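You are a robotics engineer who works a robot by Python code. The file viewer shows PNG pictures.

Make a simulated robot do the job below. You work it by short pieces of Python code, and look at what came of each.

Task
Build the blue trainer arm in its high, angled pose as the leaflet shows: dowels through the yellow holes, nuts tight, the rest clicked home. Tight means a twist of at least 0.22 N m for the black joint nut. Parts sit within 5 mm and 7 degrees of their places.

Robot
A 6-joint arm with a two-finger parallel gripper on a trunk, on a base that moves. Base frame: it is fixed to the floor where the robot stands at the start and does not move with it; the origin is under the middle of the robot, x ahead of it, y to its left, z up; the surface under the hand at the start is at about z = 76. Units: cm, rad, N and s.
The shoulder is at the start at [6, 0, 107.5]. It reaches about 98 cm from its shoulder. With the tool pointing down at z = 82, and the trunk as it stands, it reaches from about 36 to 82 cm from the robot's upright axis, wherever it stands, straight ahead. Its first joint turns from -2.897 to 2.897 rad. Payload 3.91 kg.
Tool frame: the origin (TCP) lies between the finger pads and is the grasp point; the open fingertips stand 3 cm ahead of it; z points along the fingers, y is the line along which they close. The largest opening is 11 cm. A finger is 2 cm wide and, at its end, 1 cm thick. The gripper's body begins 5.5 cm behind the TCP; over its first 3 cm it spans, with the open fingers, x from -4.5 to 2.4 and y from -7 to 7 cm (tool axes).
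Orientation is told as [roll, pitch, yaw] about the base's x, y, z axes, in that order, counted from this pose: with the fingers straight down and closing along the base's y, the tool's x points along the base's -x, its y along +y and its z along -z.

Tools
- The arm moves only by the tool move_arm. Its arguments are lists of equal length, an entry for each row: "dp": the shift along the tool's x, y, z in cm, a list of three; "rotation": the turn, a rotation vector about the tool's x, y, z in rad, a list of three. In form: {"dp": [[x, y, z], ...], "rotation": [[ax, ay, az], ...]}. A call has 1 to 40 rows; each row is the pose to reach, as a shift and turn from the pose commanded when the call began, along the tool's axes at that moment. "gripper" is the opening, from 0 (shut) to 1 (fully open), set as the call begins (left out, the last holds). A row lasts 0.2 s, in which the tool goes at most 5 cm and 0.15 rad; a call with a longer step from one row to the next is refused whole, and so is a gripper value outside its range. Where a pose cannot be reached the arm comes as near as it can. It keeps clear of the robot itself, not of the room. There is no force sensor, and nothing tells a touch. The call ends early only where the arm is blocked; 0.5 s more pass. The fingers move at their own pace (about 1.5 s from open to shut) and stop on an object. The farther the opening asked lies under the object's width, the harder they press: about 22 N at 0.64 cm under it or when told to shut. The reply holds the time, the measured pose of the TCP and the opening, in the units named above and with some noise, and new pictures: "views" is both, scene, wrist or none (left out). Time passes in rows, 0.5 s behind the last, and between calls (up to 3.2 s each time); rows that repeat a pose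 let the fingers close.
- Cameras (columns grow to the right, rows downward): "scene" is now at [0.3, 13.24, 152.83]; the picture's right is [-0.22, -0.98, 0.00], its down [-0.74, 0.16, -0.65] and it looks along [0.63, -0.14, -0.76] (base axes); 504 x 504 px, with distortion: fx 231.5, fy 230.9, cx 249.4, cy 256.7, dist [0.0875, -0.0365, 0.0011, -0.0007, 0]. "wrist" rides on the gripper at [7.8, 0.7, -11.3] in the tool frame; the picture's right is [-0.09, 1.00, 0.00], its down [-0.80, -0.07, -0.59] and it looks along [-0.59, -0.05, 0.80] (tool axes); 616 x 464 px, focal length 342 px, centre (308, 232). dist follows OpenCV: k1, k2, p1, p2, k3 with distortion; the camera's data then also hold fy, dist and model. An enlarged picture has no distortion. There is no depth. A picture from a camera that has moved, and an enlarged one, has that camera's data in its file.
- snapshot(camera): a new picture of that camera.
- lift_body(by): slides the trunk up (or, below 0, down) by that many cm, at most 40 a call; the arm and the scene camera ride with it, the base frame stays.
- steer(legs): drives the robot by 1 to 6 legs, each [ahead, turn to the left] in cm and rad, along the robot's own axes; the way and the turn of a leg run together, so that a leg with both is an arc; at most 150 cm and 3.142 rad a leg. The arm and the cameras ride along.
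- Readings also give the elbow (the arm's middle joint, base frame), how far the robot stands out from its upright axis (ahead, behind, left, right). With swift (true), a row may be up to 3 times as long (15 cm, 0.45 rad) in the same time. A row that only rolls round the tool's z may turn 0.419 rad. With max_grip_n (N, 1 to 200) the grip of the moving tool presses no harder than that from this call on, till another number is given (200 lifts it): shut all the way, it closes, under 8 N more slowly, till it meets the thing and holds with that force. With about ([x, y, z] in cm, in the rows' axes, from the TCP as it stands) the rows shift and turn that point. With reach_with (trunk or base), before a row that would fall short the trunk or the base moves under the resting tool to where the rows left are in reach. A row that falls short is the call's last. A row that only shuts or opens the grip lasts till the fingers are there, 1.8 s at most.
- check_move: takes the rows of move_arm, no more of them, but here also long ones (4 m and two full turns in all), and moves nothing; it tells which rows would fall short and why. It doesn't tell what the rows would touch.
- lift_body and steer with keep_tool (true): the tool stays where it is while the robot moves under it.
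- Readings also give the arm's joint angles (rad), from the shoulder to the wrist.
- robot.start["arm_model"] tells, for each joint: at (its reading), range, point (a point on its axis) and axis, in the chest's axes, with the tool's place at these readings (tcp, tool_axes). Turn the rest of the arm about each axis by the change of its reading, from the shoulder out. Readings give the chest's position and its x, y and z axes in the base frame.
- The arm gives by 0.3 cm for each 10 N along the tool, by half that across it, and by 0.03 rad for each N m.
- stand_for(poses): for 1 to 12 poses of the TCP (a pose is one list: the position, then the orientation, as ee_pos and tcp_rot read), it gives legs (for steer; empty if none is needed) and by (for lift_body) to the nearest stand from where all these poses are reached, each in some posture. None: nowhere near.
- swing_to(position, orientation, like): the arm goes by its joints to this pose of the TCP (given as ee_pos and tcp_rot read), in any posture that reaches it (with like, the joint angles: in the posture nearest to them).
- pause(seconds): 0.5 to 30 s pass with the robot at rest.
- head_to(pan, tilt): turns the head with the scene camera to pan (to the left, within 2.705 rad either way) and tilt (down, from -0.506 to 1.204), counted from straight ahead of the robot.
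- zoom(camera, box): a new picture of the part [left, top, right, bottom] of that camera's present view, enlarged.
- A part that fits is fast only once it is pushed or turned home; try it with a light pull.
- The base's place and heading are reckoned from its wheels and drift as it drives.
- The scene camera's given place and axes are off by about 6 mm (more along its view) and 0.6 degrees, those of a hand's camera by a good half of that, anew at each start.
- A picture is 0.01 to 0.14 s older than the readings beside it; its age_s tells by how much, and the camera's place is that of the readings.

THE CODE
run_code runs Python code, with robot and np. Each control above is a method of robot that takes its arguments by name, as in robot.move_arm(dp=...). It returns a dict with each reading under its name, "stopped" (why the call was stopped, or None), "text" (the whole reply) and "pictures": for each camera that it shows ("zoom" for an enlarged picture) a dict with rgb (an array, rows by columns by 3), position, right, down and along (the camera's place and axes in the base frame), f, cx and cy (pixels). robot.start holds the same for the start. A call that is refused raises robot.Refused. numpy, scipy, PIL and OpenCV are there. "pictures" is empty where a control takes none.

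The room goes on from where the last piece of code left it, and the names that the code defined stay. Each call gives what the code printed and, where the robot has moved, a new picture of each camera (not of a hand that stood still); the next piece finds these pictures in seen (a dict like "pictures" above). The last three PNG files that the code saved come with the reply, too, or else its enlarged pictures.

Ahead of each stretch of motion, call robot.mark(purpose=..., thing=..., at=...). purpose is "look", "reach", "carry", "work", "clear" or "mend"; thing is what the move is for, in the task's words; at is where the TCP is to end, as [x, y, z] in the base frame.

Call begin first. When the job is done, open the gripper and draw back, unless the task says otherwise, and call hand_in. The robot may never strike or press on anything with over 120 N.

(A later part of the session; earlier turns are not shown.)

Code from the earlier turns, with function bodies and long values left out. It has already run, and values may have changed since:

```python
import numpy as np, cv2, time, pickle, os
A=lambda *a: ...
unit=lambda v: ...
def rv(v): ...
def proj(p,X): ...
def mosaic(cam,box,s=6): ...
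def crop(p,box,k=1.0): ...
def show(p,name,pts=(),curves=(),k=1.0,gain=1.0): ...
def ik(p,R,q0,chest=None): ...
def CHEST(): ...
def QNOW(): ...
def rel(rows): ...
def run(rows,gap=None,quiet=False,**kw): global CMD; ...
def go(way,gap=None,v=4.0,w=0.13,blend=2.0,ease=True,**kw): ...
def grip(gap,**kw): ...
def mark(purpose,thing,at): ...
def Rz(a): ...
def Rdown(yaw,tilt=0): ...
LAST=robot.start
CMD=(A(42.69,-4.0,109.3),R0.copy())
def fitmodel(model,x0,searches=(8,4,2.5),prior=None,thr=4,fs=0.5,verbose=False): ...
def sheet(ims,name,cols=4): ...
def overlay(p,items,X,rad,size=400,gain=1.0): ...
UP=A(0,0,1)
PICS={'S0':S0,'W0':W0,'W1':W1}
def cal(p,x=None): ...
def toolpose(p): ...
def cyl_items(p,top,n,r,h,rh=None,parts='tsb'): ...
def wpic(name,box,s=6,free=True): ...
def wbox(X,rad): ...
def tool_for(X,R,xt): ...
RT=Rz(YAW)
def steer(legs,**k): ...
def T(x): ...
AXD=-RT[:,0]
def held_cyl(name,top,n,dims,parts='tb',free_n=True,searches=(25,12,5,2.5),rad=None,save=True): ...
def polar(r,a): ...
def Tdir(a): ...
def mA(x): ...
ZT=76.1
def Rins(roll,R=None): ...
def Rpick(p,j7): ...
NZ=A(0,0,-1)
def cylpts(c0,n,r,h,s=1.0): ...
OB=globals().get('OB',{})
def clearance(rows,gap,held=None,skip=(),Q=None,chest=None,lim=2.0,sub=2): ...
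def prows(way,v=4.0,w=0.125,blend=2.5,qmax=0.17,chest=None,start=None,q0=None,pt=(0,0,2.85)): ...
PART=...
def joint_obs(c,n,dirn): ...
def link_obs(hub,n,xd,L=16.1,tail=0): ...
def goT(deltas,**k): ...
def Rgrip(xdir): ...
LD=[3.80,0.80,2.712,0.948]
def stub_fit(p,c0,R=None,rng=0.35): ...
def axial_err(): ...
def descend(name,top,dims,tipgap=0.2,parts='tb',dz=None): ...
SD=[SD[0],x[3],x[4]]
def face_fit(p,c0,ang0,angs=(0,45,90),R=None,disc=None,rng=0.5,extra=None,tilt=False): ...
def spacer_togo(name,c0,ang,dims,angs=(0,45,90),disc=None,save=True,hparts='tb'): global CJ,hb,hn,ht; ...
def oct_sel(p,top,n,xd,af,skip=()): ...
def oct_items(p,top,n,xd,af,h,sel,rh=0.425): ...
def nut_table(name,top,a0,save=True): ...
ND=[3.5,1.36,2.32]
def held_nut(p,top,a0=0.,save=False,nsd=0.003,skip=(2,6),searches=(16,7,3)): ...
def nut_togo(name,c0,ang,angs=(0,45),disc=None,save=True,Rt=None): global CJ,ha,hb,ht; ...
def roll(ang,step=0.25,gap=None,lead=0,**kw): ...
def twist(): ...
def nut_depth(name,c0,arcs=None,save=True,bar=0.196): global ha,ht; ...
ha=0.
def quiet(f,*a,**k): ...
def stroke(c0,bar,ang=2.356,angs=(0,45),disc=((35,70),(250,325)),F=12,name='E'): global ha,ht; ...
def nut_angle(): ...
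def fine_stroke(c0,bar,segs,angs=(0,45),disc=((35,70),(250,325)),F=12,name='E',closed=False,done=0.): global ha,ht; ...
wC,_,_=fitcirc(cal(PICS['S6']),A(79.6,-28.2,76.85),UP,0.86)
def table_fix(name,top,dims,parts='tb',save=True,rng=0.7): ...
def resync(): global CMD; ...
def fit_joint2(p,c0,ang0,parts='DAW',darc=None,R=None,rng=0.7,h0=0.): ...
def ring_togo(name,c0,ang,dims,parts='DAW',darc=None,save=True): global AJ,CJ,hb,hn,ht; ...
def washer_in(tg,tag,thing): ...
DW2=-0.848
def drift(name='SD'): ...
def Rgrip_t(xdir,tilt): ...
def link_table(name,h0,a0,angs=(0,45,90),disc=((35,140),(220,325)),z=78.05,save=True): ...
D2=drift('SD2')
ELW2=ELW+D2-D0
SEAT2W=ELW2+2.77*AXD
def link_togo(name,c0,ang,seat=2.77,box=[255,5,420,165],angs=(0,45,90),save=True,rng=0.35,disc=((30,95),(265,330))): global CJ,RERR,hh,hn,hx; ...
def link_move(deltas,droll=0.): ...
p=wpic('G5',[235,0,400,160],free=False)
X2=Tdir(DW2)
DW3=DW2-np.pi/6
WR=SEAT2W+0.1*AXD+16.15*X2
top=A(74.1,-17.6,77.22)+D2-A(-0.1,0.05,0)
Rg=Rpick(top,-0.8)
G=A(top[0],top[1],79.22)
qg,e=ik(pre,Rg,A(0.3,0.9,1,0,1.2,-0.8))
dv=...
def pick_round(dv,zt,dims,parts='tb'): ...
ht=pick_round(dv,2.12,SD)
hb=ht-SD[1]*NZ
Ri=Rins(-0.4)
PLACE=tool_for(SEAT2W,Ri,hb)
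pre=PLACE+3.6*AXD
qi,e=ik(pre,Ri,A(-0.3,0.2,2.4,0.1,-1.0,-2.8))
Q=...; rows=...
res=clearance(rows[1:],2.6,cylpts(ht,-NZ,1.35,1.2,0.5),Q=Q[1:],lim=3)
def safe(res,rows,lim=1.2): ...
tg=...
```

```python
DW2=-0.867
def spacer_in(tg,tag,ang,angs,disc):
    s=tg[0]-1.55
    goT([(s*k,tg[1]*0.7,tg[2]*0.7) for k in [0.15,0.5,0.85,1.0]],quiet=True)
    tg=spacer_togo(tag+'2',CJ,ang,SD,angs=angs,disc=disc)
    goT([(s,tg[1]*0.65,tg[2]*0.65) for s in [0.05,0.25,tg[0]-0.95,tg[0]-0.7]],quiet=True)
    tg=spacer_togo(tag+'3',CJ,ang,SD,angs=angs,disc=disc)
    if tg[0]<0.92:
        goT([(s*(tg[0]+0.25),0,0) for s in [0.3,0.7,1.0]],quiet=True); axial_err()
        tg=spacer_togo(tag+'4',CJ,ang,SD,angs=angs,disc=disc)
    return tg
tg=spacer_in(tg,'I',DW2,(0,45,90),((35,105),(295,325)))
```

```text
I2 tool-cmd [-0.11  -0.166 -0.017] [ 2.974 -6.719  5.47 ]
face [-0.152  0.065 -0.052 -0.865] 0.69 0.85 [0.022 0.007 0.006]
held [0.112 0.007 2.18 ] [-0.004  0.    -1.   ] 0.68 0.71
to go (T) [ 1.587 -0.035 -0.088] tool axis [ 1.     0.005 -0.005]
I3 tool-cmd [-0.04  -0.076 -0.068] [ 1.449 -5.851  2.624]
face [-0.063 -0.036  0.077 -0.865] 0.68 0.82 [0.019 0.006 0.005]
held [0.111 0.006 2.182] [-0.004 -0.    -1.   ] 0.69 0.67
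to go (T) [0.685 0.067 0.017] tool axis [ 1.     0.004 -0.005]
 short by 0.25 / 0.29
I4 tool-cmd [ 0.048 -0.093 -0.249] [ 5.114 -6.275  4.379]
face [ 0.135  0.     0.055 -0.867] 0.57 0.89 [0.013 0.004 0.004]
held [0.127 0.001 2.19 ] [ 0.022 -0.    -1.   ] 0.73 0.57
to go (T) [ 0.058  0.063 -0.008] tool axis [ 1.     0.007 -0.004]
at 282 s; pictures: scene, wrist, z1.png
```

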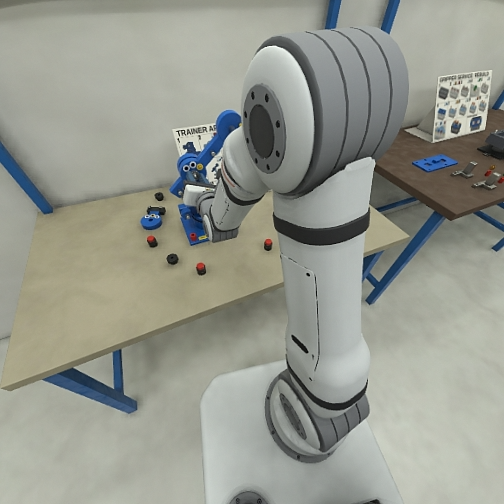

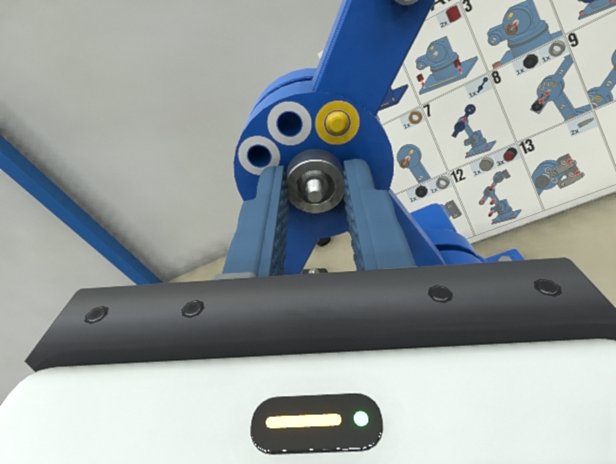

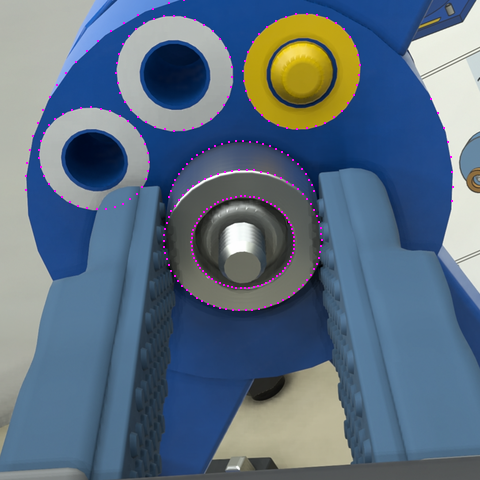

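```python
SEAT2W=CJ.copy(); X2=Tdir(DW2); DW3=DW2-np.pi/6; WR=SEAT2W+0.1*AXD+16.15*X2
OB['L2']=link_obs(SEAT2W,AXD,X2,tail=8.7); OB['axle3']=joint_obs(WR,AXD,Tdir(DW3)); OB['stack2']=[('c',SEAT2W,AXD,1.35,1.2)]
top=A(55.6,28.35,78.45); Rg=Rgrip(polar(1,np.radians(19.5-45))); G=top+1.55*UP; pre=G+5*UP
mark('clear','second steel spacer',CMD[0]+5*AXD)
goT([(-0.2,0,0)],quiet=True); grip(4.2,quiet=True)
qg,e=ik(pre,Rg,A(-0.5,0.5,1.7,0,0.8,-2.2)); print(qg)
rows,Q=prows([(CMD[0]+4.5*AXD,CMD[1],None,2.0),(pre+A(0,-1,3),Rg,qg),(pre,Rg,qg)]); res=clearance(rows[2:],5.5,Q=Q[2:],lim=2.5)
if safe(res,rows):
    mark('reach','second black joint nut',G); run(rows,gap=5.5)
    x=nut_table('N2',top,np.radians(19.5))
```

```text
[-0.508  0.612  1.618  0.     0.911 -2.182]
rows 19 q end [-0.508  0.612  1.618  0.     0.911 -2.182] q4max 2.42 j6 -1.02..0.92 
clear: [(-0.9, 'cam', 'L2', 16), (0.3, 'cam', 'stack2', 12), (0.5, 'cam', 'axle2', 12), (1.7, 'cam', 'L1', 14), (2.4, 'wrist', 'L2', 14)]
NOT RUN: every row is in reach
at 283 s; pictures: scene, wrist
```

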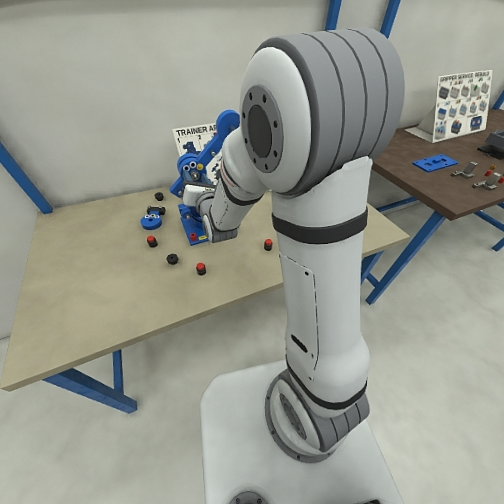

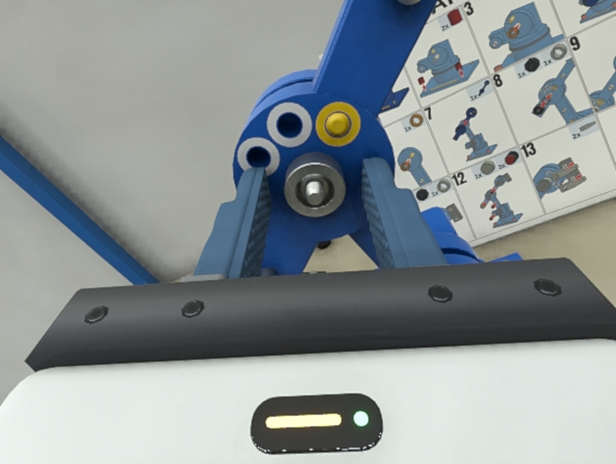

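```python
opts={}
for deg in [19.5,-70.5,-115.5]:
    Rg=Rgrip(polar(1,np.radians(deg))); qg,e=ik(pre,Rg,A(-0.5,0.5,1.7,0,0.8,0.51+np.pi-np.radians(deg)-2*np.pi)); print(deg,qg,e)
    pm=pre+RT@A(-2,1,7); Rm=rv(-0.6*np.cross(UP,unit(pm-CHEST()[0]-A(6,0,0))*A(1,1,0)))@Rg; qm,e=ik(pm,Rm,qg); 
    rows,Q=prows([(CMD[0]+4.5*AXD,CMD[1],None,2.0),(pm,Rm,qm),(pre,Rg,qg)]); res=clearance(rows[2:],5.5,Q=Q[2:],lim=3); opts[deg]=(rows,res,Rg)
```

```text
19.5 [-0.508  0.612  1.618  0.     0.911 -2.968] 1.6597765855258745e-14
rows 19 q end [-0.508  0.612  1.618  0.     0.911 -2.968] q4max 2.42 j6 -1.02..0.91 
clear: [(2.5, 'body', 'L2', 16), (2.7, 'wrist', 'L2', 16), (2.8, 'finger', 'axle2', 0), (2.8, 'finger', 'stack2', 0)]
-70.5 [-0.508  0.612  1.618  0.     0.911 -1.397] 1.917994389460868e-14
rows 23 q end [-0.508  0.612  1.618  0.     0.911 -1.397] q4max 2.43 j6 -1.03..0.91 
clear: [(1.7, 'cam', 'L2', 20), (2.6, 'wrist', 'L2', 20), (2.8, 'finger', 'axle2', 0), (2.8, 'finger', 'stack2', 0)]
-115.5 [-0.508  0.612  1.618  0.     0.911 -0.611] 3.7667229361369354e-14
rows 28 q end [-0.508  0.612  1.618  0.     0.911 -0.611] q4max 2.43 j6 -1.03..0.91 
clear: [(2.6, 'wrist', 'L2', 25), (2.8, 'finger', 'L2', 11), (2.8, 'finger', 'stack2', 0), (2.9, 'body', 'L2', 25), (2.9, 'finger', 'axle2', 0)]
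at 283 s; pictures: none, as the robot has not moved
```

```python
rows,res,Rg=opts[19.5]
def pick_nut(name,top,a0):
    global ht,ha,hb
    x=nut_table(name,top,a0,save=False); p=cal(PICS[name]); tp,tR=toolpose(p)
    da=(x[3]-np.arctan2(tR[1,0],tR[0,0])+np.pi/8)%(np.pi/4)-np.pi/8; print('turn',da)
    da=np.clip(da,-0.3,QNOW()[5]+2.985); R=Rz(da)@CMD[1]
    G=CMD[0]+(x[:3]-tp)*A(1,1,0); G[2]=CMD[0][2]+(0.5*(x[2]+top[2])-tp[2])+1.58
    go([(G+2*UP,R),(G,R,1.0)],v=2.5,quiet=True); grip(0,max_grip_n=200)
    p=wpic('H',wbox([CMD[0]+CMD[1]@A(0,0,1.5),CMD[0]+CMD[1]@A(0,0,3.8)],2.1),free=False)
    ht,ha,_=held_nut(p,A(0,0,1.58),save=True); hb=ht+A(0,0,ND[2])
if safe(res,rows):
    mark('reach','second black joint nut',G); run(rows,gap=5.5)
    pick_nut('N2',top,np.radians(19.5))
    OB.pop('nutB')
    Ri=Rins(-0.27); PLACE=tool_for(SEAT2W+1.2*AXD,Ri,hb); pre2=PLACE+2.3*AXD
    qi,e=ik(pre2,Ri,A(-0.3,0.2,2.4,0.1,-1.0,-2.9)); print(qi,e)
    rows,Q=prows([(CMD[0]+A(0,0,4),CMD[1]),(pm,rv(-0.6*np.cross(UP,unit(pm-CHEST()[0]-A(6,0,0))*A(1,1,0)))@Rg,None),(pre2+RT@A(-1.8,0.5,-0.5),Ri@rv([0,0,0.03]),qi),(pre2,Ri,qi,1.0)]); res=clearance(rows[1:],3.5,cylpts(ht,-NZ,1.9,2.32,0.5),Q=Q[1:],lim=3)
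```

```text
t 287.6 pos [55.69, 28.29, 84.94] err(tool) [0.065 0.087 0.06 ] rot [-0.002  0.005 -0.003] gap 5.55 q [-0.508  0.611  1.623 -0.003  0.902 -2.969] 
N2 tool-cmd [ 0.054  0.032 -0.009] [-3.108  5.006 -2.888]
N2 [55.494 28.436 78.553  0.374] 21.424779891007322 0.47 0.81
turn 0.030697622100671618
t 289.9 pos [55.5, 28.28, 79.85] err(tool) [0.004 0.181 0.223] rot [-0.002  0.003  0.004] gap 3.43 q [-0.51   0.682  1.653 -0.002  0.805 -2.976] 
H tool-cmd [ 0.068 -0.124  0.109] [0.152 2.076 4.751]
nut in hand [ 0.005  0.003  1.448 -0.019  0.     0.001] 0.27 0.83
[-0.328  0.187  2.419  0.158 -1.041 -2.952] 2.1548615652342206e-10
rows 19 q end [-0.328  0.187  2.419  0.158 -1.041 -2.952] q4max 2.46 j6 -1.05..0.83 
clear: [(2.0, 'held', 'axle2', 17), (2.4, 'held', 'stack2', 17), (2.7, 'finger', 'axle2', 17), (2.9, 'held', 'table', 0)]
at 290 s; pictures: scene, wrist, z1.png
```

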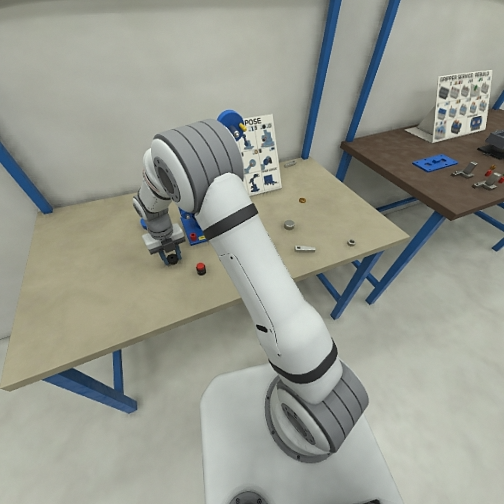

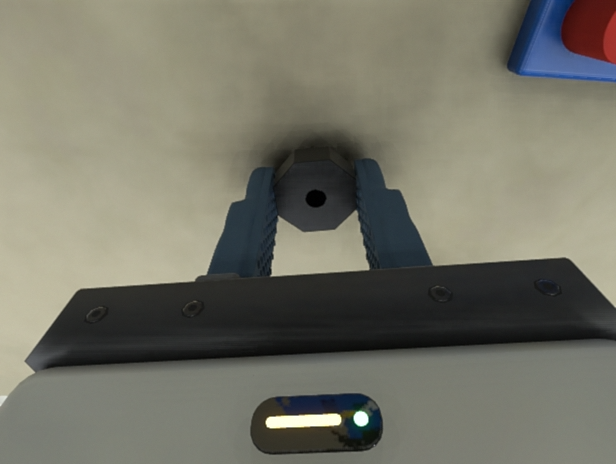

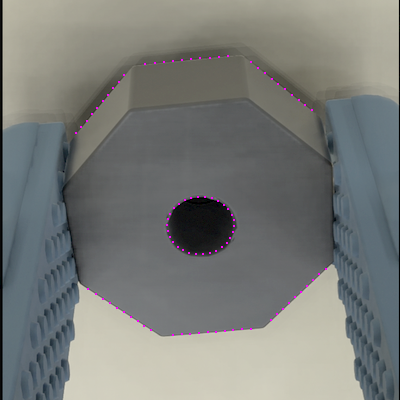

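```python
def nut_start(c0,ang,tag,angs,disc,thing):
    tg=nut_togo(tag+'1',c0,ang,angs,disc)
    s=tg[0]-1.05; goT([(s*k,tg[1]*0.8,tg[2]*0.8) for k in [0.1,0.45,0.8,1.0]],quiet=True)
    tg=nut_togo(tag+'2',CJ,ang,angs,disc)
    mark('work',thing,CMD[0]+RT@tg)
    goT([(s,(tg[1]+0.035)*0.7,(tg[2]+0.025)*0.7) for s in [0.05,0.25,tg[0]-0.5,tg[0]-0.3]],quiet=True); axial_err()
    return nut_togo(tag+'3',CJ,ang,angs,disc)
DISC2=((35,105),(295,325))
if safe(res,rows):
    mark('carry','second black joint nut',PLACE); run(rows)
    tg=nut_start(SEAT2W,DW2,'J',(0,45,90),DISC2,'second black joint nut')
    rr=[(CMD[0],CMD[1]@rv([0,0,a])) for a in np.linspace(0.14,5.5,40)]; clearance(rr[::3],4.9,lim=2.5,skip=('stack2','axle2')); print(robot.check_move(**rel(rr[:20]))['text'])
```

```text
t 294.0 pos [56.83, 14.92, 103.09] err(tool) [-0.212  0.038 -0.135] rot [ 0.007  0.002 -0.004] gap 3.43 q [-0.325  0.192  2.424  0.148 -1.052 -2.95 ] 
J1 tool-cmd [-0.15  -0.03   0.066] [4.786 0.067 1.037]
face [ 0.076 -0.001 -0.089 -0.87 ] 0.61 0.95 [0.017 0.004 0.005]
nut in hand [-0.008  0.003  1.478 -0.019 -0.     0.001] 0.48 0.95
to go (T) [ 2.279 -0.091  0.056] tool axis [1.    0.005 0.001]
J2 tool-cmd [-0.246  0.086 -0.074] [ 3.671  0.335 -1.659]
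face [-0.051 -0.067 -0.076 -0.868] 0.59 0.93 [0.015 0.004 0.004]
nut in hand [-0.005  0.002  1.473 -0.018 -0.001  0.001] 0.38 0.88
to go (T) [1.144 0.005 0.055] tool axis [1.    0.003 0.001]
 short by 0.48 / 0.46
J3 tool-cmd [-0.151 -0.017 -0.482] [ 2.038 -2.729 -0.524]
face [-0.169  0.126  0.086 -0.867] 0.62 0.93 [0.017 0.004 0.005]
nut in hand [-0.007  0.004  1.477 -0.017 -0.001  0.001] 0.4 0.91
to go (T) [ 0.535  0.034 -0.018] tool axis [ 1.     0.003 -0.002]
clear: [(2.2, 'finger', 'L2', 0)]
every row is in reach
at 296 s; pictures: scene, wrist, z1.png
```

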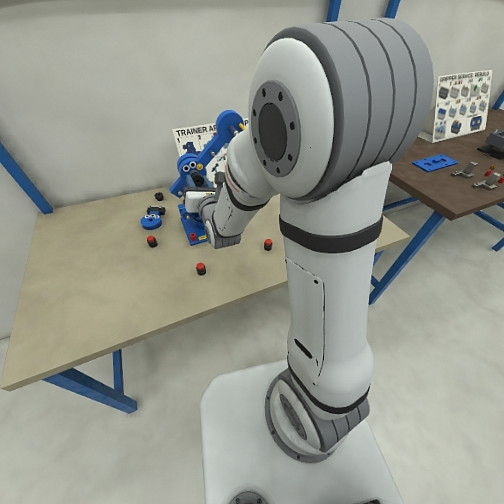

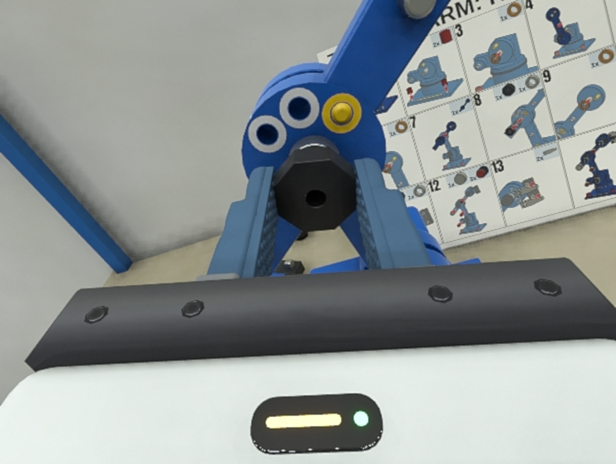

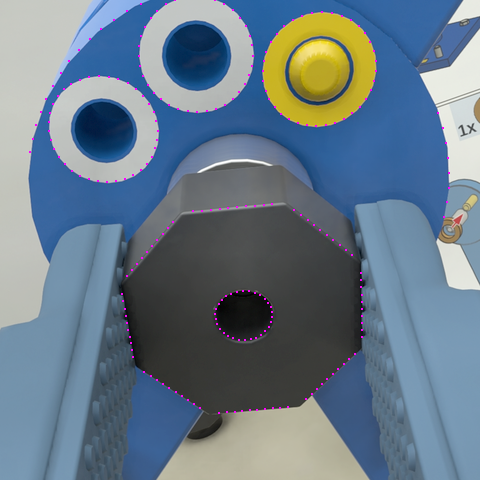

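```python
BIG=7*np.pi/4
roll(BIG,step=0.36); twist()
tg=nut_togo('J4',CJ,DW2,(0,45,90),((35,140),))
```

```text
t 300.0 pos [58.71, 14.94, 103.21] err(tool) [-0.311  0.152 -0.361] rot [ 0.004  0.003 -0.008] gap 3.43 q [-0.314  0.222  2.37   0.138 -1.026  2.546] 
 lag 0.0072 / 0.0084 short 0.29 / 0.36 gap 3.43
J4 tool-cmd [-0.238 -0.177 -0.292] [ 3.363  0.873 -7.174]
face [ 0.078 -0.033 -0.137 -0.867] 0.56 0.97 [0.016 0.004 0.004]
nut in hand [-0.007  0.002  1.475 -0.018 -0.002  0.002] 0.4 0.92
to go (T) [ 0.425  0.022 -0.009] tool axis [ 1.     0.003 -0.001]
at 300 s; pictures: scene, wrist, z1.png
```

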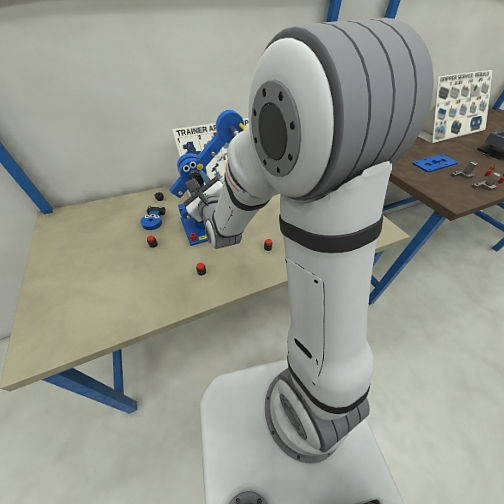

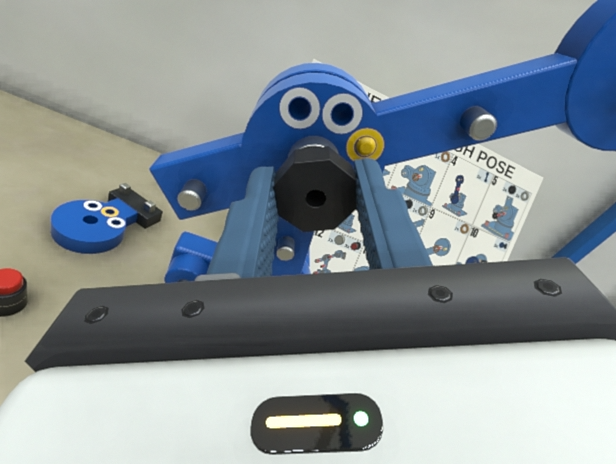

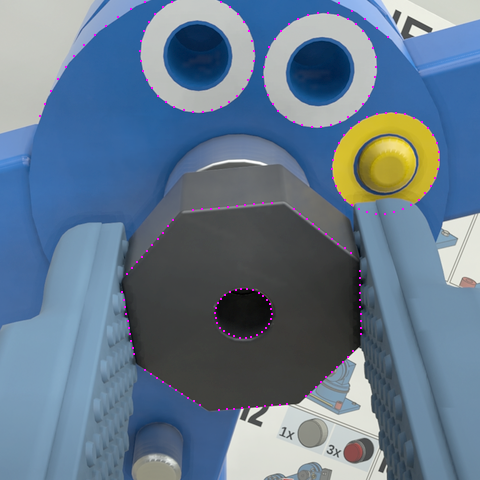

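```python
def stroke(c0,bar,ang,angs,disc,F=200,name='E',lagmax=0.014):
    global ha,ht
    corr=np.clip(A(ht[0]*0.6,ht[1]*0.5,(ht[2]-1.6)*0.6+0.05),-0.2,0.2)
    run([(CMD[0]+CMD[1]@corr,CMD[1]@rv([0,0,max(ha,-2.985-QNOW()[5]) if abs(ha)>0.03 else 0]))],gap=0,max_grip_n=F,quiet=True)
    grip(0,quiet=True) if LAST['finger_gap']>3.62 else None
    g0=LAST['finger_gap']; roll(ang,step=0.38,quiet=True); print('closed',g0,end=''); lag=twist(); g1=LAST['finger_gap']
    if lag>lagmax or g1>g0+0.06: return None
    return unwind(c0,bar,ang,angs,disc,name)
def unwind(c0,bar,ang,angs,disc,name='E',back=0.):
    global ha
    goT([(-back,0,0)],gap=4.9,quiet=True) if back else None
    grip(4.9,quiet=True) if LAST['finger_gap']<4.5 else None
    roll(-ang,step=0.41,quiet=True); ha=0.; PICS.pop(name,None)
    tg=quiet(nut_togo,name,c0,bar,angs,disc); print('  t',LAST['t'],'nut in tool',ht,'angle %.3f'%ha,'to go',tg); return tg
tg=unwind(CJ,DW2,BIG,(0,45,90),DISC2,back=0.3)
for i in range(3):
    if tg is None or tg[0]<0.15 or abs(ha)>0.1: break
    tg=stroke(SEAT2W,DW2,BIG,(0,45,90),DISC2)
```

```text
t 304.1 nut in tool [-0.104  0.107  1.55 ] angle -0.017 to go [ 0.418  0.035 -0.005]
closed 3.42 lag -0.0031 / -0.0026 short 0.01 / 0.00 gap 3.45
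  t 313.2 nut in tool [-0.001  0.031  1.595] angle -0.006 to go [ 0.307  0.036 -0.003]
closed 3.45 lag -0.0073 / -0.0046 short -0.09 / -0.06 gap 3.46
  t 322.0 nut in tool [-0.029  0.184  1.651] angle 0.000 to go [ 0.193  0.04  -0.003]
closed 3.45 lag -0.0056 / -0.0036 short -0.08 / -0.06 gap 3.42
  t 330.6 nut in tool [ 0.038 -0.099  1.7  ] angle 0.008 to go [ 0.083  0.033 -0.002]
at 331 s; pictures: scene, wrist, z1.png
```

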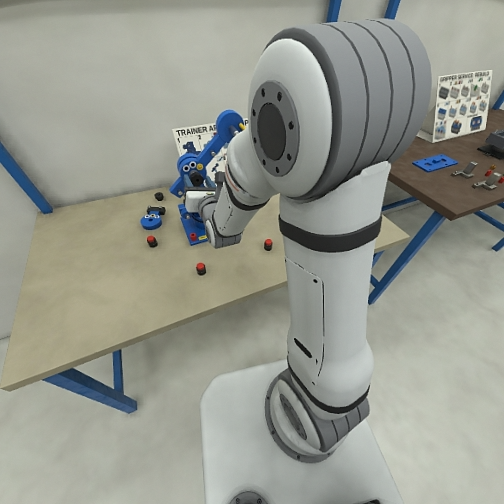

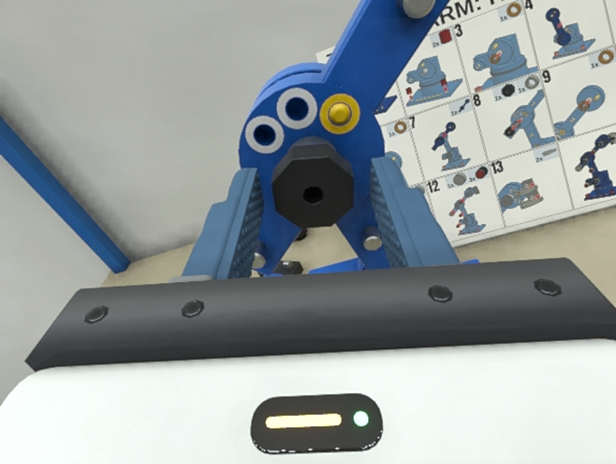

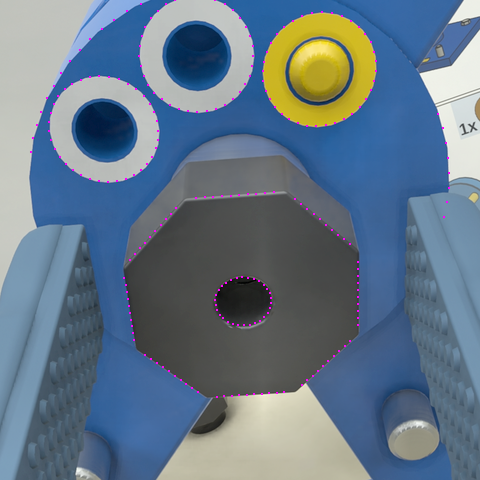

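```python
def tighten(first,room=5.6):
    corr=np.clip(A(ht[0]*0.6,ht[1]*0.5,(ht[2]-1.6)*0.6+0.05),-0.2,0.2)
    run([(CMD[0]+CMD[1]@corr,CMD[1])],gap=0,max_grip_n=200,quiet=True)
    grip(0,quiet=True) if LAST['finger_gap']>3.62 else None
    done=0; s=first
    while done+s<room:
        roll(s,step=0.35,quiet=True); done+=s; print('turned %.2f'%done,end=''); lag=twist(); a=quiet(nut_angle); print('    slip %.3f'%a)
        if lag>0.018 or abs(a)>0.08: return done
        s=0.3 if lag<0.007 else 0.12
    print('out of room'); return done
done=tighten(3.3)
```

```text
turned 3.30 lag 0.0014 / 0.0046 short 0.08 / 0.13 gap 3.44
    slip 0.008
turned 3.60 lag 0.0098 / 0.0136 short -0.06 / 0.13 gap 3.44
    slip 0.007
turned 3.72 lag 0.0133 / 0.0156 short -0.08 / 0.12 gap 3.44
    slip 0.001
turned 3.84 lag 0.0163 / 0.0176 short 0.16 / 0.12 gap 3.47
    slip -0.014
turned 3.96 lag 0.0195 / 0.0206 short -0.02 / 0.12 gap 3.46
    slip -0.030
at 336 s; pictures: scene, wrist, z1.png
```

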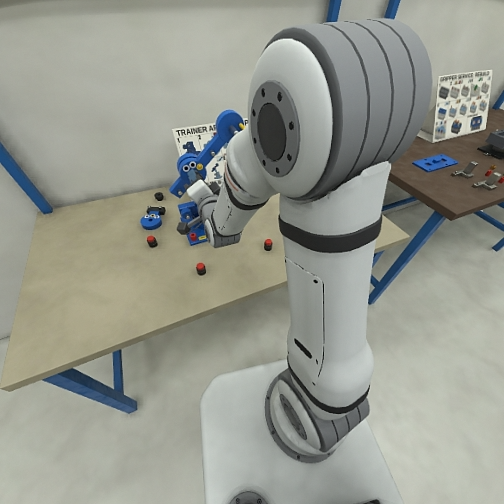

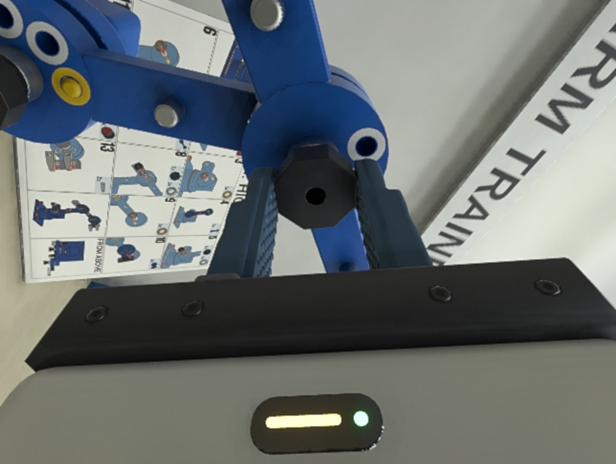

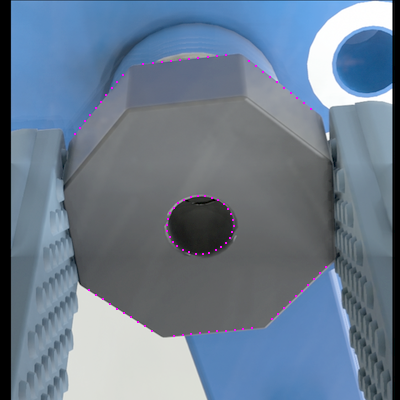

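```python
OB['stack2']=[('c',SEAT2W,AXD,1.35,2.2),('c',SEAT2W+2.15*AXD,AXD,1.9,1.4)]; OB.pop('axle2')
mark('clear','second black joint nut',CMD[0]+5*AXD)
grip(5.0,quiet=True)
DX=4.0; top=wC+A(0.1,0.3,-0.1); Rg=Rdown(-0.37+1.0); G=A(top[0],top[1],79.0); pre=G+6*UP; pre0=pre-A(DX,0,0)
ch=CHEST(); ch2=(ch[0]+A(DX,0,0),ch[1]); qg,e=ik(pre0,Rg,A(0.37,1,0.6,0,1.4,-1)); print(qg,e,ik(G,Rg,qg,ch2))
rows,Q=prows([(CMD[0]+4.0*AXD,CMD[1],None,2.0),(CMD[0]+RT@A(-5,-9,-6),CMD[1]@rv([0,0,-0.4]),None),(pre0+A(-3,2,4),Rg,qg),(pre0,Rg,qg)],w=0.135); res=clearance(rows[2:],5.0,Q=Q[2:],lim=3)
if safe(res,rows):
    mark('reach','third brass washer',G); run(rows,quiet=True)
    D3=drift('SD3'); steer([[DX,0]]); resync(); D4=drift('SD4')
    WD=[1.50,0.77,0.872]; y,dv=table_fix('W70',top,WD)
    p=cal(PICS['W70']); x,info=fitmodel(lambda x:cyl_items(p,x,UP,*WD,parts='tb'),y,searches=(7,4,2.5)); tp,tR=toolpose(p); print(x,info['inl']); dv=x-tp
```

```text
[ 0.383  1.208  0.456  0.     1.478 -1.007] 1.6011198350508506e-11 (array([ 0.383,  1.236,  0.561,  0.   ,  1.345, -1.007]), 6.676204718024046e-10)
rows 27 q end [ 0.383  1.208  0.456  0.     1.478 -1.007] q4max 2.52 j6 -1.20..1.48 
clear: [(1.8, 'finger', 'stack2', 0)]
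stand shift [-0.182  0.251] 0.43 0.99
t 343.6 pos [79.79, -28.02, 84.76] err(tool) [0.219 0.121 0.279] rot [-0.001  0.     0.   ] gap 4.96 q [ 0.384  1.197  0.482  0.     1.463 -1.007] 
 base [3.65, 0.06, 0.007] chest [3.49, -0.09, 94.59]
resync [-0.166 -0.024 -0.224] [ 0.535  0.187 -0.353]
stand shift [-0.176  0.25 ] 0.48 0.99
W70 tool-cmd [-0.07  -0.042 -0.055] [-0.012 -0.517  0.152]
W70 [ 80.309 -27.95   76.75 ] 0.62 0.92
[ 80.311 -27.948  76.743] 0.93
at 344 s; pictures: scene, wrist, z1.png
```

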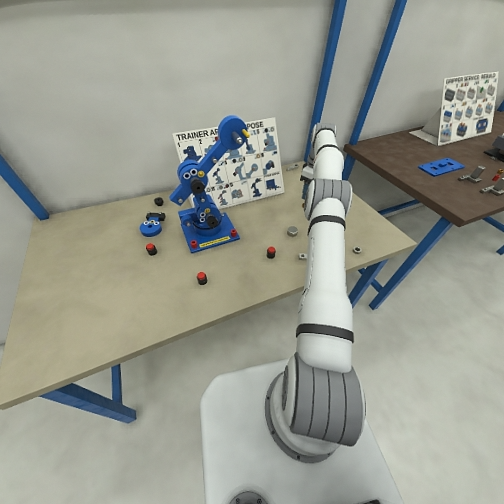

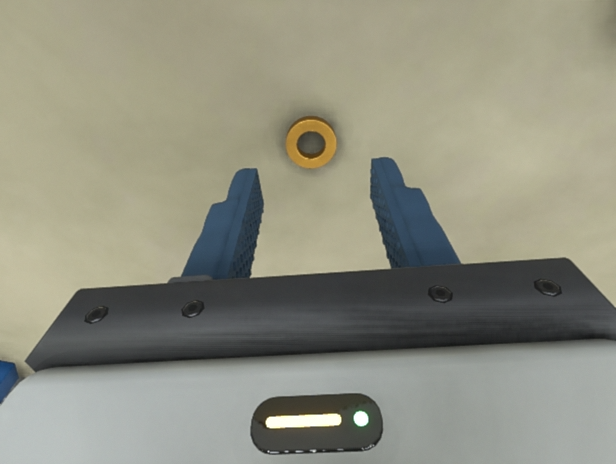

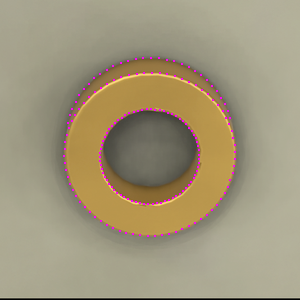

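```python
ht=pick_round(dv,2.45,WD); OB.pop('wC'); WD=[1.512,0.775,0.878]; ht=ht+A(-0.06,0,0.1); hb=ht-WD[1]*NZ
Ri=Rins(-1.15); PLACE=tool_for(WR,Ri,hb); pre=PLACE+7.0*AXD
qi,e=ik(pre,Ri,A(0,-0.1,2.3,-0.5,-0.6,-1.5)); print(qi,e,ik(PLACE,Ri,qi))
rows,Q=prows([(CMD[0]+A(-1.5,0.5,5),CMD[1]),(pre+RT@A(-1.0,-3,-1.5),Ri,qi),(pre,Ri,qi,1.5)]); res=clearance(rows[1:],2.9,cylpts(ht,-NZ,1.5,0.77,0.5),Q=Q[1:],lim=3)
print(Q[::3].round(2)); print(robot.check_move(**rel(rows))['text'])
```

```text
t 345.8 pos [80.07, -27.79, 79.15] err(tool) [ 0.031  0.228 -0.012] rot [ 0.002  0.001 -0.   ] gap 2.85 q [ 0.382  1.241  0.548  0.002  1.353 -1.005] 
H tool-cmd [0.004 0.132 0.092] [ 1.127 -2.469 -0.041]
H top [-0.062 -0.001  2.387] n [-0. -0. -1.] 0.66 0.82
[ 0.075 -0.193  2.458 -0.402 -0.736 -1.686] 3.475601402332908e-14 (array([ 0.02 , -0.022,  2.29 , -0.322, -0.724, -1.746]), 2.81713049441545e-11)
rows 25 q end [ 0.075 -0.193  2.458 -0.402 -0.736 -1.686] q4max 2.47 j6 -0.78..1.36 
clear: [(2.4, 'held', 'axle3', 22), (2.5, 'held', 'table', 0), (2.8, 'finger', 'axle3', 22), (2.9, 'finger', 'table', 0)]
[[ 0.38  1.23  0.56  0.    1.36 -1.01]
 [ 0.36  0.97  0.9  -0.03  1.22 -1.04]
 [ 0.29  0.66  1.37 -0.12  0.86 -1.14]
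 [ 0.24  0.39  1.74 -0.21  0.5  -1.24]
 [ 0.2   0.17  2.03 -0.3   0.15 -1.34]
 [ 0.18  0.    2.25 -0.38 -0.2  -1.44]
 [ 0.19 -0.12  2.4  -0.47 -0.55 -1.53]
 [ 0.15 -0.17  2.47 -0.49 -0.78 -1.63]
 [ 0.07 -0.19  2.46 -0.4  -0.74 -1.69]]
every row is in reach
at 346 s; pictures: scene, wrist, z1.png
```

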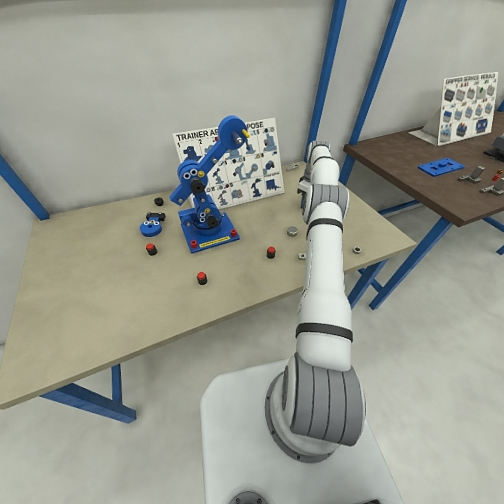

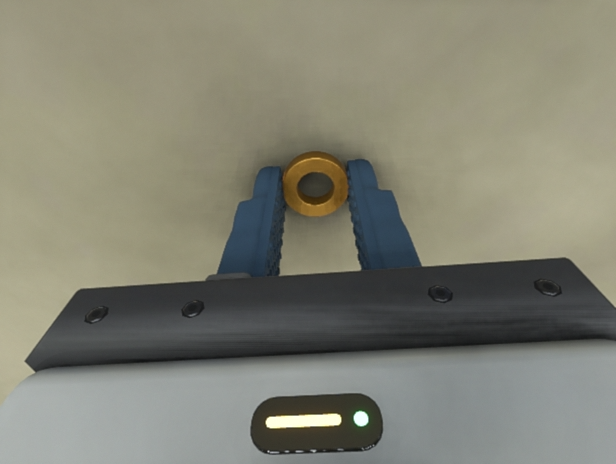

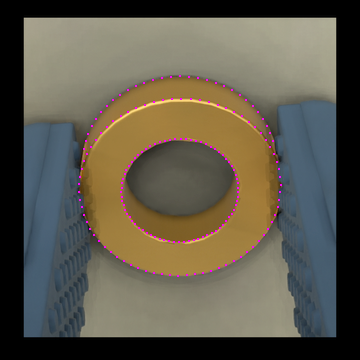

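```python
import inspect
mark('carry','third brass washer',PLACE); r=run(rows)
tg=ring_togo('K1',WR,DW3,WD,darc=(-125,125)); print(tg)
```

```text
t 351.1 pos [56.31, 2.21, 113.91] err(tool) [-0.039 -0.128 -0.043] rot [-0.    -0.001 -0.001] gap 2.85 q [ 0.075 -0.197  2.456 -0.407 -0.731 -1.681] 
K1 tool-cmd [ 0.013 -0.292 -0.07 ] [ 2.225 -3.322 -0.845]
joint [ 0.267  0.045 -0.165 -1.39 ] 0.69 0.93
held [-0.096  0.006  2.452] [-0.024  0.    -1.   ] 0.71 0.66
to go (T) [ 7.373 -0.048 -0.443] tool axis [1.    0.004 0.001]
[ 7.373 -0.048 -0.443]
at 351 s; pictures: scene, wrist, z1.png
```

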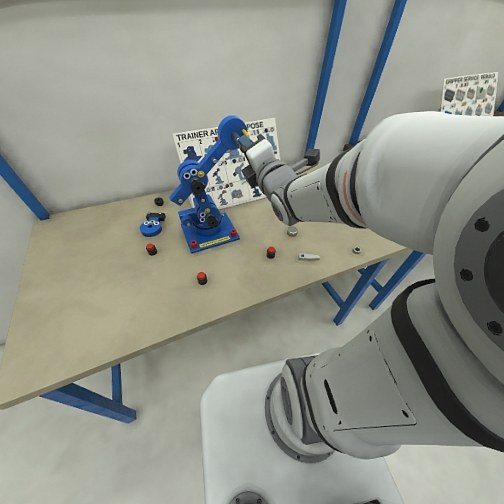

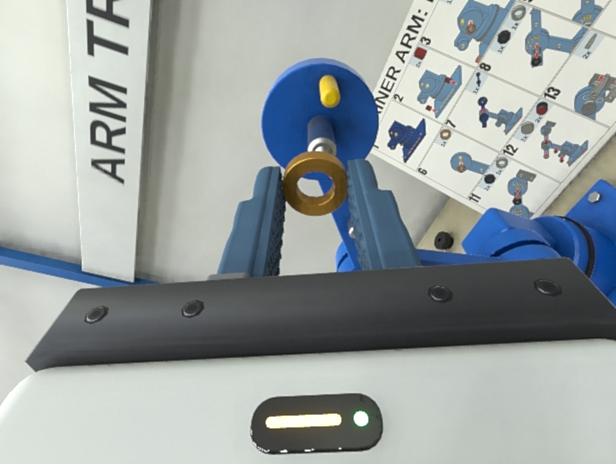

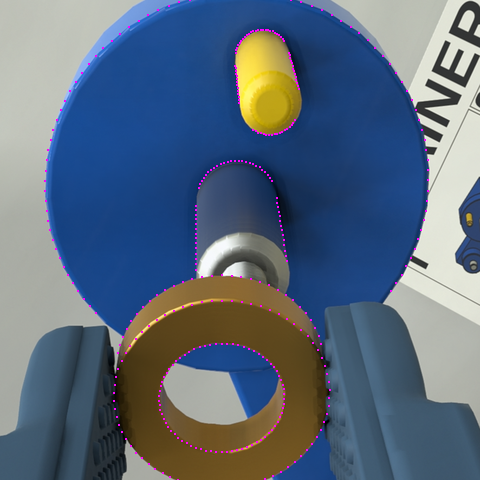

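```python
tg=washer_in(tg,'K','third brass washer'); print(tg, CJ, AJ)
```

```text
K2 tool-cmd [-0.071 -0.007 -0.021] [ 1.177 -2.613  1.733]
joint [ 0.042 -0.068 -0.1   -1.392] 0.72 0.92
held [-0.095  0.002  2.454] [-0.026 -0.001 -1.   ] 0.75 0.61
to go (T) [ 4.29  -0.036  0.103] tool axis [1.    0.003 0.   ]
K3 tool-cmd [-0.19  -0.227  0.059] [ 1.896 -4.081 -0.492]
joint [-0.064  0.165  0.16  -1.393] 0.75 0.9
held [-0.101 -0.008  2.49 ] [ 0.    -0.019 -1.   ] 0.7 0.61
to go (T) [ 3.171 -0.06   0.033] tool axis [1.    0.004 0.   ]
 short by 0.07 / 0.25
K4 tool-cmd [-0.197 -0.13  -0.073] [-2.252 -4.421  2.649]
joint [-0.002 -0.082 -0.162 -1.394] 0.79 0.69
held [-0.08   0.002  2.445] [ 0.    -0.001 -1.   ] 0.69 0.65
to go (T) [-0.025 -0.08  -0.025] tool axis [ 1.     0.003 -0.004]
[-0.025 -0.08  -0.025] [ 66.636   4.361 113.493] -1.3937243450455918
at 355 s; pictures: scene, wrist, z1.png
```

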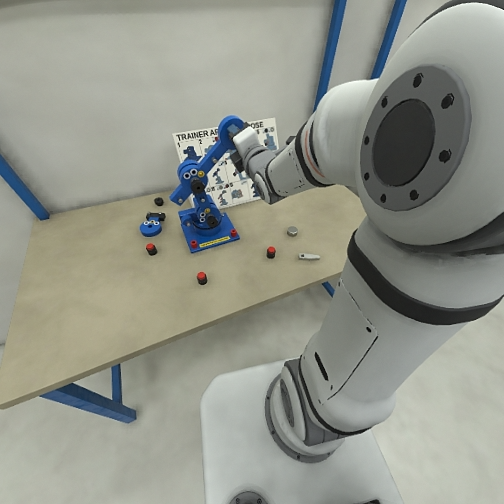

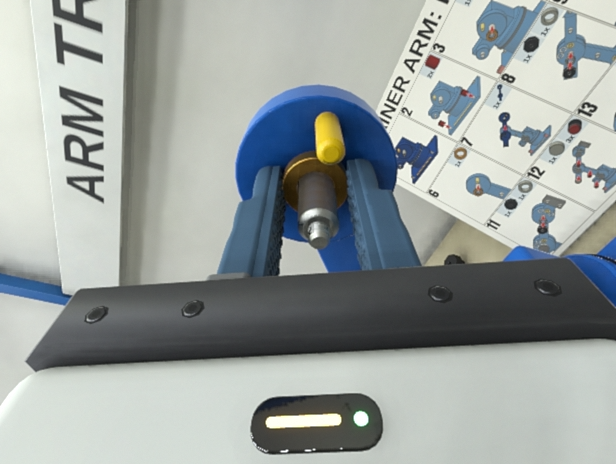

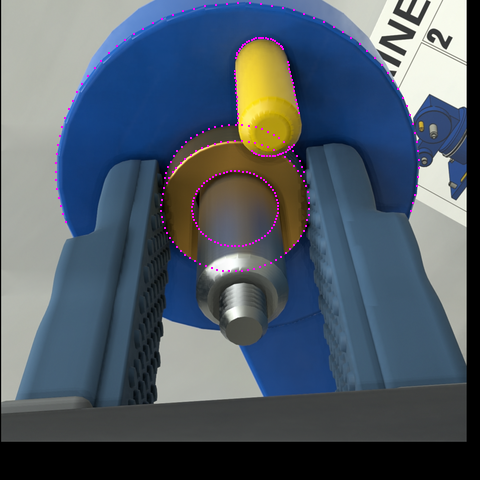

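```python
WR3=CJ.copy(); DW3=AJ
print(WR3,T(WR3),DW3)
print(list(PICS.keys()))
print(OB.keys())
print(PART)
z=robot.zoom(camera='scene',box=[130,190,180,240])
from PIL import Image
Image.fromarray(z['pictures']['zoom']['rgb']).resize((900,900),Image.LANCZOS).save('a.png')
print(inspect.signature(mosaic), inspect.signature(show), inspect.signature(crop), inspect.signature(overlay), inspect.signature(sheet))
import os; print(sorted(os.listdir('.')))
```

```text
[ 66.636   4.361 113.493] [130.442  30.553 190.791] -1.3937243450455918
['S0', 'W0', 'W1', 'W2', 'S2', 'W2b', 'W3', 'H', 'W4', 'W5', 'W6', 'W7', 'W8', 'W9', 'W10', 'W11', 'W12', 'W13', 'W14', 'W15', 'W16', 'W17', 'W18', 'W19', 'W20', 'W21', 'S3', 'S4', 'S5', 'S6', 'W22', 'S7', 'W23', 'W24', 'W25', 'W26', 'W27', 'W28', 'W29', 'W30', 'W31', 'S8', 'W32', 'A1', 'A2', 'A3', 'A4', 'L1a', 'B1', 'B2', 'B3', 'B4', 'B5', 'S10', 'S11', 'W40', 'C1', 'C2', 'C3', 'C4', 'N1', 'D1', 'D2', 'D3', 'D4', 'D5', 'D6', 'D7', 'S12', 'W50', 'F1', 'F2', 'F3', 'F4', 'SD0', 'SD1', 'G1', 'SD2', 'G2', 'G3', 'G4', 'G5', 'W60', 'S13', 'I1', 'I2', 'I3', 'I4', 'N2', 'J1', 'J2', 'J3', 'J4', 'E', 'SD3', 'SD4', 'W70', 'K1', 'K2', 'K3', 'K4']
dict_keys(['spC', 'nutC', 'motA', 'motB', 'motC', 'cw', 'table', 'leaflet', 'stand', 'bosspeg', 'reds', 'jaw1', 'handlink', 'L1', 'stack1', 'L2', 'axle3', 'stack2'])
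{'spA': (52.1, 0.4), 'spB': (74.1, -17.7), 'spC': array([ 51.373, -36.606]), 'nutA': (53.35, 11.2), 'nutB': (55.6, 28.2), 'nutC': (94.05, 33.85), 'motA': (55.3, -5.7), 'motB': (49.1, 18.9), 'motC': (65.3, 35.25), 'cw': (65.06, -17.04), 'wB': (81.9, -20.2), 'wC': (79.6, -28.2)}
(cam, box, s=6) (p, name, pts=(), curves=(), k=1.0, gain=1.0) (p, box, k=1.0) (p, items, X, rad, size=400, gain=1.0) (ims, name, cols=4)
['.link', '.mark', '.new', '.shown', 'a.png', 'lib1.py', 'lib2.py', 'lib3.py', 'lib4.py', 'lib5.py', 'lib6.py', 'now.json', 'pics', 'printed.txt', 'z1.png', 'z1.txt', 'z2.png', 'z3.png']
at 355 s; pictures: a.png
```

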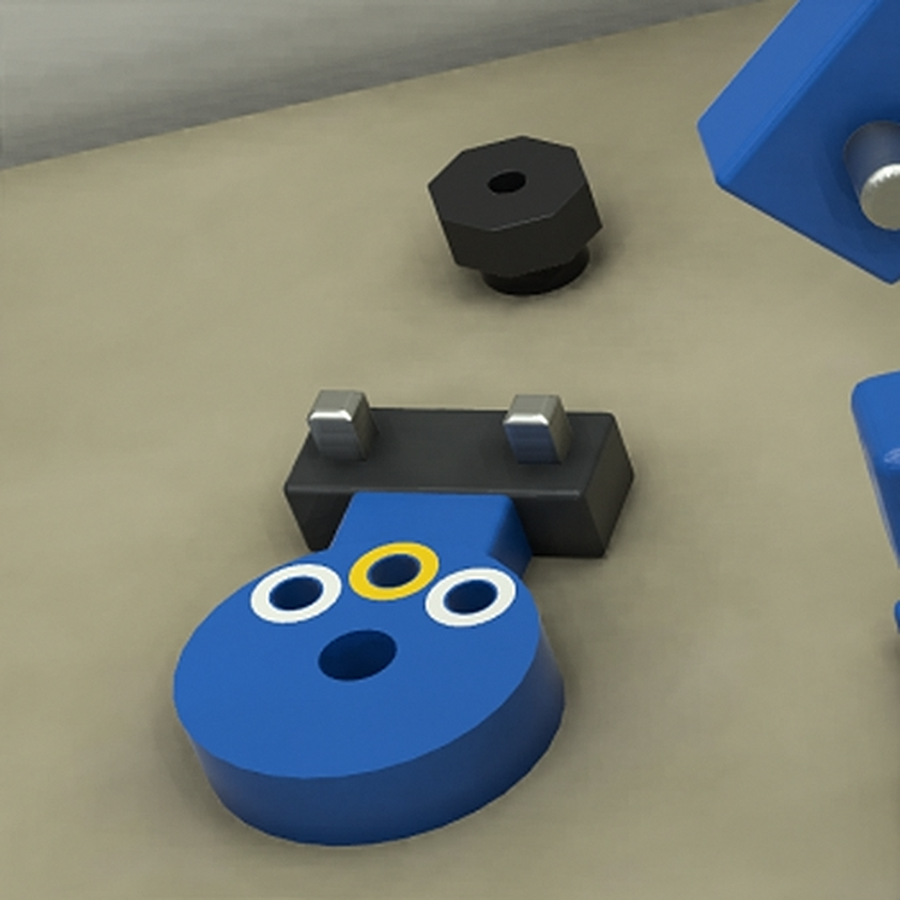

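```python
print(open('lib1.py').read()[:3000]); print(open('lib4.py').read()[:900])
S14=cal(mosaic('scene',[125,185,185,245])); PICS['S14']=S14
print(S14['rgb'].shape,S14['f'],S14['cx'],S14['cy'],S14['position'])
for n in ['S0','S2','S3','S4','S5','S6','S7','S8','S10','S11','S12','S13']:
    p=PICS[n]; q=cal(p); print(n,p['rgb'].shape,q['position'],proj(q,A(80,36,78)))
print(LD,ZT)
```

```text
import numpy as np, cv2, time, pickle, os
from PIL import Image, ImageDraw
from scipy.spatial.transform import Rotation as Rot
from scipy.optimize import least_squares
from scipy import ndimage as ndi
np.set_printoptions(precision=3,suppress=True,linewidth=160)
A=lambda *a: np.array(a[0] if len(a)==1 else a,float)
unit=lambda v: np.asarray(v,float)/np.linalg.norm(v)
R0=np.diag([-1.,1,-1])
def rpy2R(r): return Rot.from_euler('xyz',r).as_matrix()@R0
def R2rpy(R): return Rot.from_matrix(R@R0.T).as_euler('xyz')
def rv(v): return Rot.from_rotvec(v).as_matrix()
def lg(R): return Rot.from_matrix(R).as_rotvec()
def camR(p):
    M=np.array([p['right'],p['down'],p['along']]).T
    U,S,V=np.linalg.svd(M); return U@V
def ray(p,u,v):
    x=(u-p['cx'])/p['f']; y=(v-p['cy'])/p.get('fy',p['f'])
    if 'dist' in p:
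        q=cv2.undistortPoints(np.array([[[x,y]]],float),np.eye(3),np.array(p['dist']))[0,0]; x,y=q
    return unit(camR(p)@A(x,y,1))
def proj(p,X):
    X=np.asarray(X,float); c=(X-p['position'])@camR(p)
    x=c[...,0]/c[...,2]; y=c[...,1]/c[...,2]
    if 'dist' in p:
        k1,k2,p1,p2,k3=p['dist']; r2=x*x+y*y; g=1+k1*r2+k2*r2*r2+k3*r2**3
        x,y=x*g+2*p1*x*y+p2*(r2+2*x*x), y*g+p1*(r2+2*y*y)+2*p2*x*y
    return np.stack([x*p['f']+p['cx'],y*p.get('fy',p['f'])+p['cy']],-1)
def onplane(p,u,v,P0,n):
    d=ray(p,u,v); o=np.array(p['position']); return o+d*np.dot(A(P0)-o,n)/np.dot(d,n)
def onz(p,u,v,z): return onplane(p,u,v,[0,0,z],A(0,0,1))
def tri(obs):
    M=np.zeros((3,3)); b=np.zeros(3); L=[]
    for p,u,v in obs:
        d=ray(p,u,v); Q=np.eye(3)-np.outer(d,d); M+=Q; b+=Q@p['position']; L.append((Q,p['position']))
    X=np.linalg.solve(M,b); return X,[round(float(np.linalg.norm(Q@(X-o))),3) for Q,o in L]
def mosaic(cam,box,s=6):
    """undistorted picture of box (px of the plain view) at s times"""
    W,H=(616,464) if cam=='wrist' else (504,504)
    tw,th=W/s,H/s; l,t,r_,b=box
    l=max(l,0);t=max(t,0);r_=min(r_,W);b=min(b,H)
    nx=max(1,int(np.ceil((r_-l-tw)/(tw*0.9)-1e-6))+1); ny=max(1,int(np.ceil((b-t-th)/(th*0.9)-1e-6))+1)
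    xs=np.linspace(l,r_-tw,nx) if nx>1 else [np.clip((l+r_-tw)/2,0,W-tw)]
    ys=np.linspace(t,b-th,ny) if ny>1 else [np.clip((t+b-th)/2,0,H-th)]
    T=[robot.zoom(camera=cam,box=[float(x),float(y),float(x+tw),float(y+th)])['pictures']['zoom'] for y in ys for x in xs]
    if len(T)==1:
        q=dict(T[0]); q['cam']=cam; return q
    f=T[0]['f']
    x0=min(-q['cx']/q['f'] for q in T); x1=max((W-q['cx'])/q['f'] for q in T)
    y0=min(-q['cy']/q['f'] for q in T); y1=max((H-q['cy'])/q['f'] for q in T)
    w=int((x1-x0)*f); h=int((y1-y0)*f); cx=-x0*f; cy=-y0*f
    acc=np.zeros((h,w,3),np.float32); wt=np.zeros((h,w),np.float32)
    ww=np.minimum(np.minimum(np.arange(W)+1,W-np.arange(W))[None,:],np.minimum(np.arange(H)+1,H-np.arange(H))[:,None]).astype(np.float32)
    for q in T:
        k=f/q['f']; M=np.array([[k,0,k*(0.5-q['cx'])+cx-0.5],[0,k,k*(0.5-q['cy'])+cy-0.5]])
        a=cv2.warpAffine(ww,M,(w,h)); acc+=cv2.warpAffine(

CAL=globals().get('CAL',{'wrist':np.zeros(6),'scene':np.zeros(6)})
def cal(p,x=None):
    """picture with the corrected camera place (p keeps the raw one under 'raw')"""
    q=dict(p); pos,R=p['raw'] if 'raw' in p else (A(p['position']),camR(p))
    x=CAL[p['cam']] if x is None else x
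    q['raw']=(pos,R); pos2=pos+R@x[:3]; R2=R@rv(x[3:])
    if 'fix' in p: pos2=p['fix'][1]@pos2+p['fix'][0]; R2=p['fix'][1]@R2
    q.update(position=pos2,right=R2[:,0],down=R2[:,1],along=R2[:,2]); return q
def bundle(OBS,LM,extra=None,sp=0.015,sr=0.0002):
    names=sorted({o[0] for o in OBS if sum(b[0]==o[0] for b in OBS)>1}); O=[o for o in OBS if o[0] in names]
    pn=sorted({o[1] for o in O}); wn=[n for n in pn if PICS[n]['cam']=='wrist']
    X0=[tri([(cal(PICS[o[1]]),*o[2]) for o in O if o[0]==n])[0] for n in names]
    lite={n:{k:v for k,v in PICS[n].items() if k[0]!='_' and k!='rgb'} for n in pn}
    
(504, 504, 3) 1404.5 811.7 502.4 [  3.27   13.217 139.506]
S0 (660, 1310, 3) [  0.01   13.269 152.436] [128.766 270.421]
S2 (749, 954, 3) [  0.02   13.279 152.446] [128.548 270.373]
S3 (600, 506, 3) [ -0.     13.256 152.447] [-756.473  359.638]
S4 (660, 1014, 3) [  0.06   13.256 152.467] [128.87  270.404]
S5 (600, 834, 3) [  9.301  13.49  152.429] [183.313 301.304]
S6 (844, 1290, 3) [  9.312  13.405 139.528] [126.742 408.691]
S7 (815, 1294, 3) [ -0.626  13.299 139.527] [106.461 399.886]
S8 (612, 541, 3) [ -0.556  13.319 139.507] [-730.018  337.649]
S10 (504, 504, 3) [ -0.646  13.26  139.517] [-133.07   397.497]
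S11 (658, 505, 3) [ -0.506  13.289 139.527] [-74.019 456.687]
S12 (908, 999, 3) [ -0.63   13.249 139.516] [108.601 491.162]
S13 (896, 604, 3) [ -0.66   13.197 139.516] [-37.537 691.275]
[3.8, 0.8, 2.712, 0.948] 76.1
at 355 s; pictures: 1599_zoom.png
```

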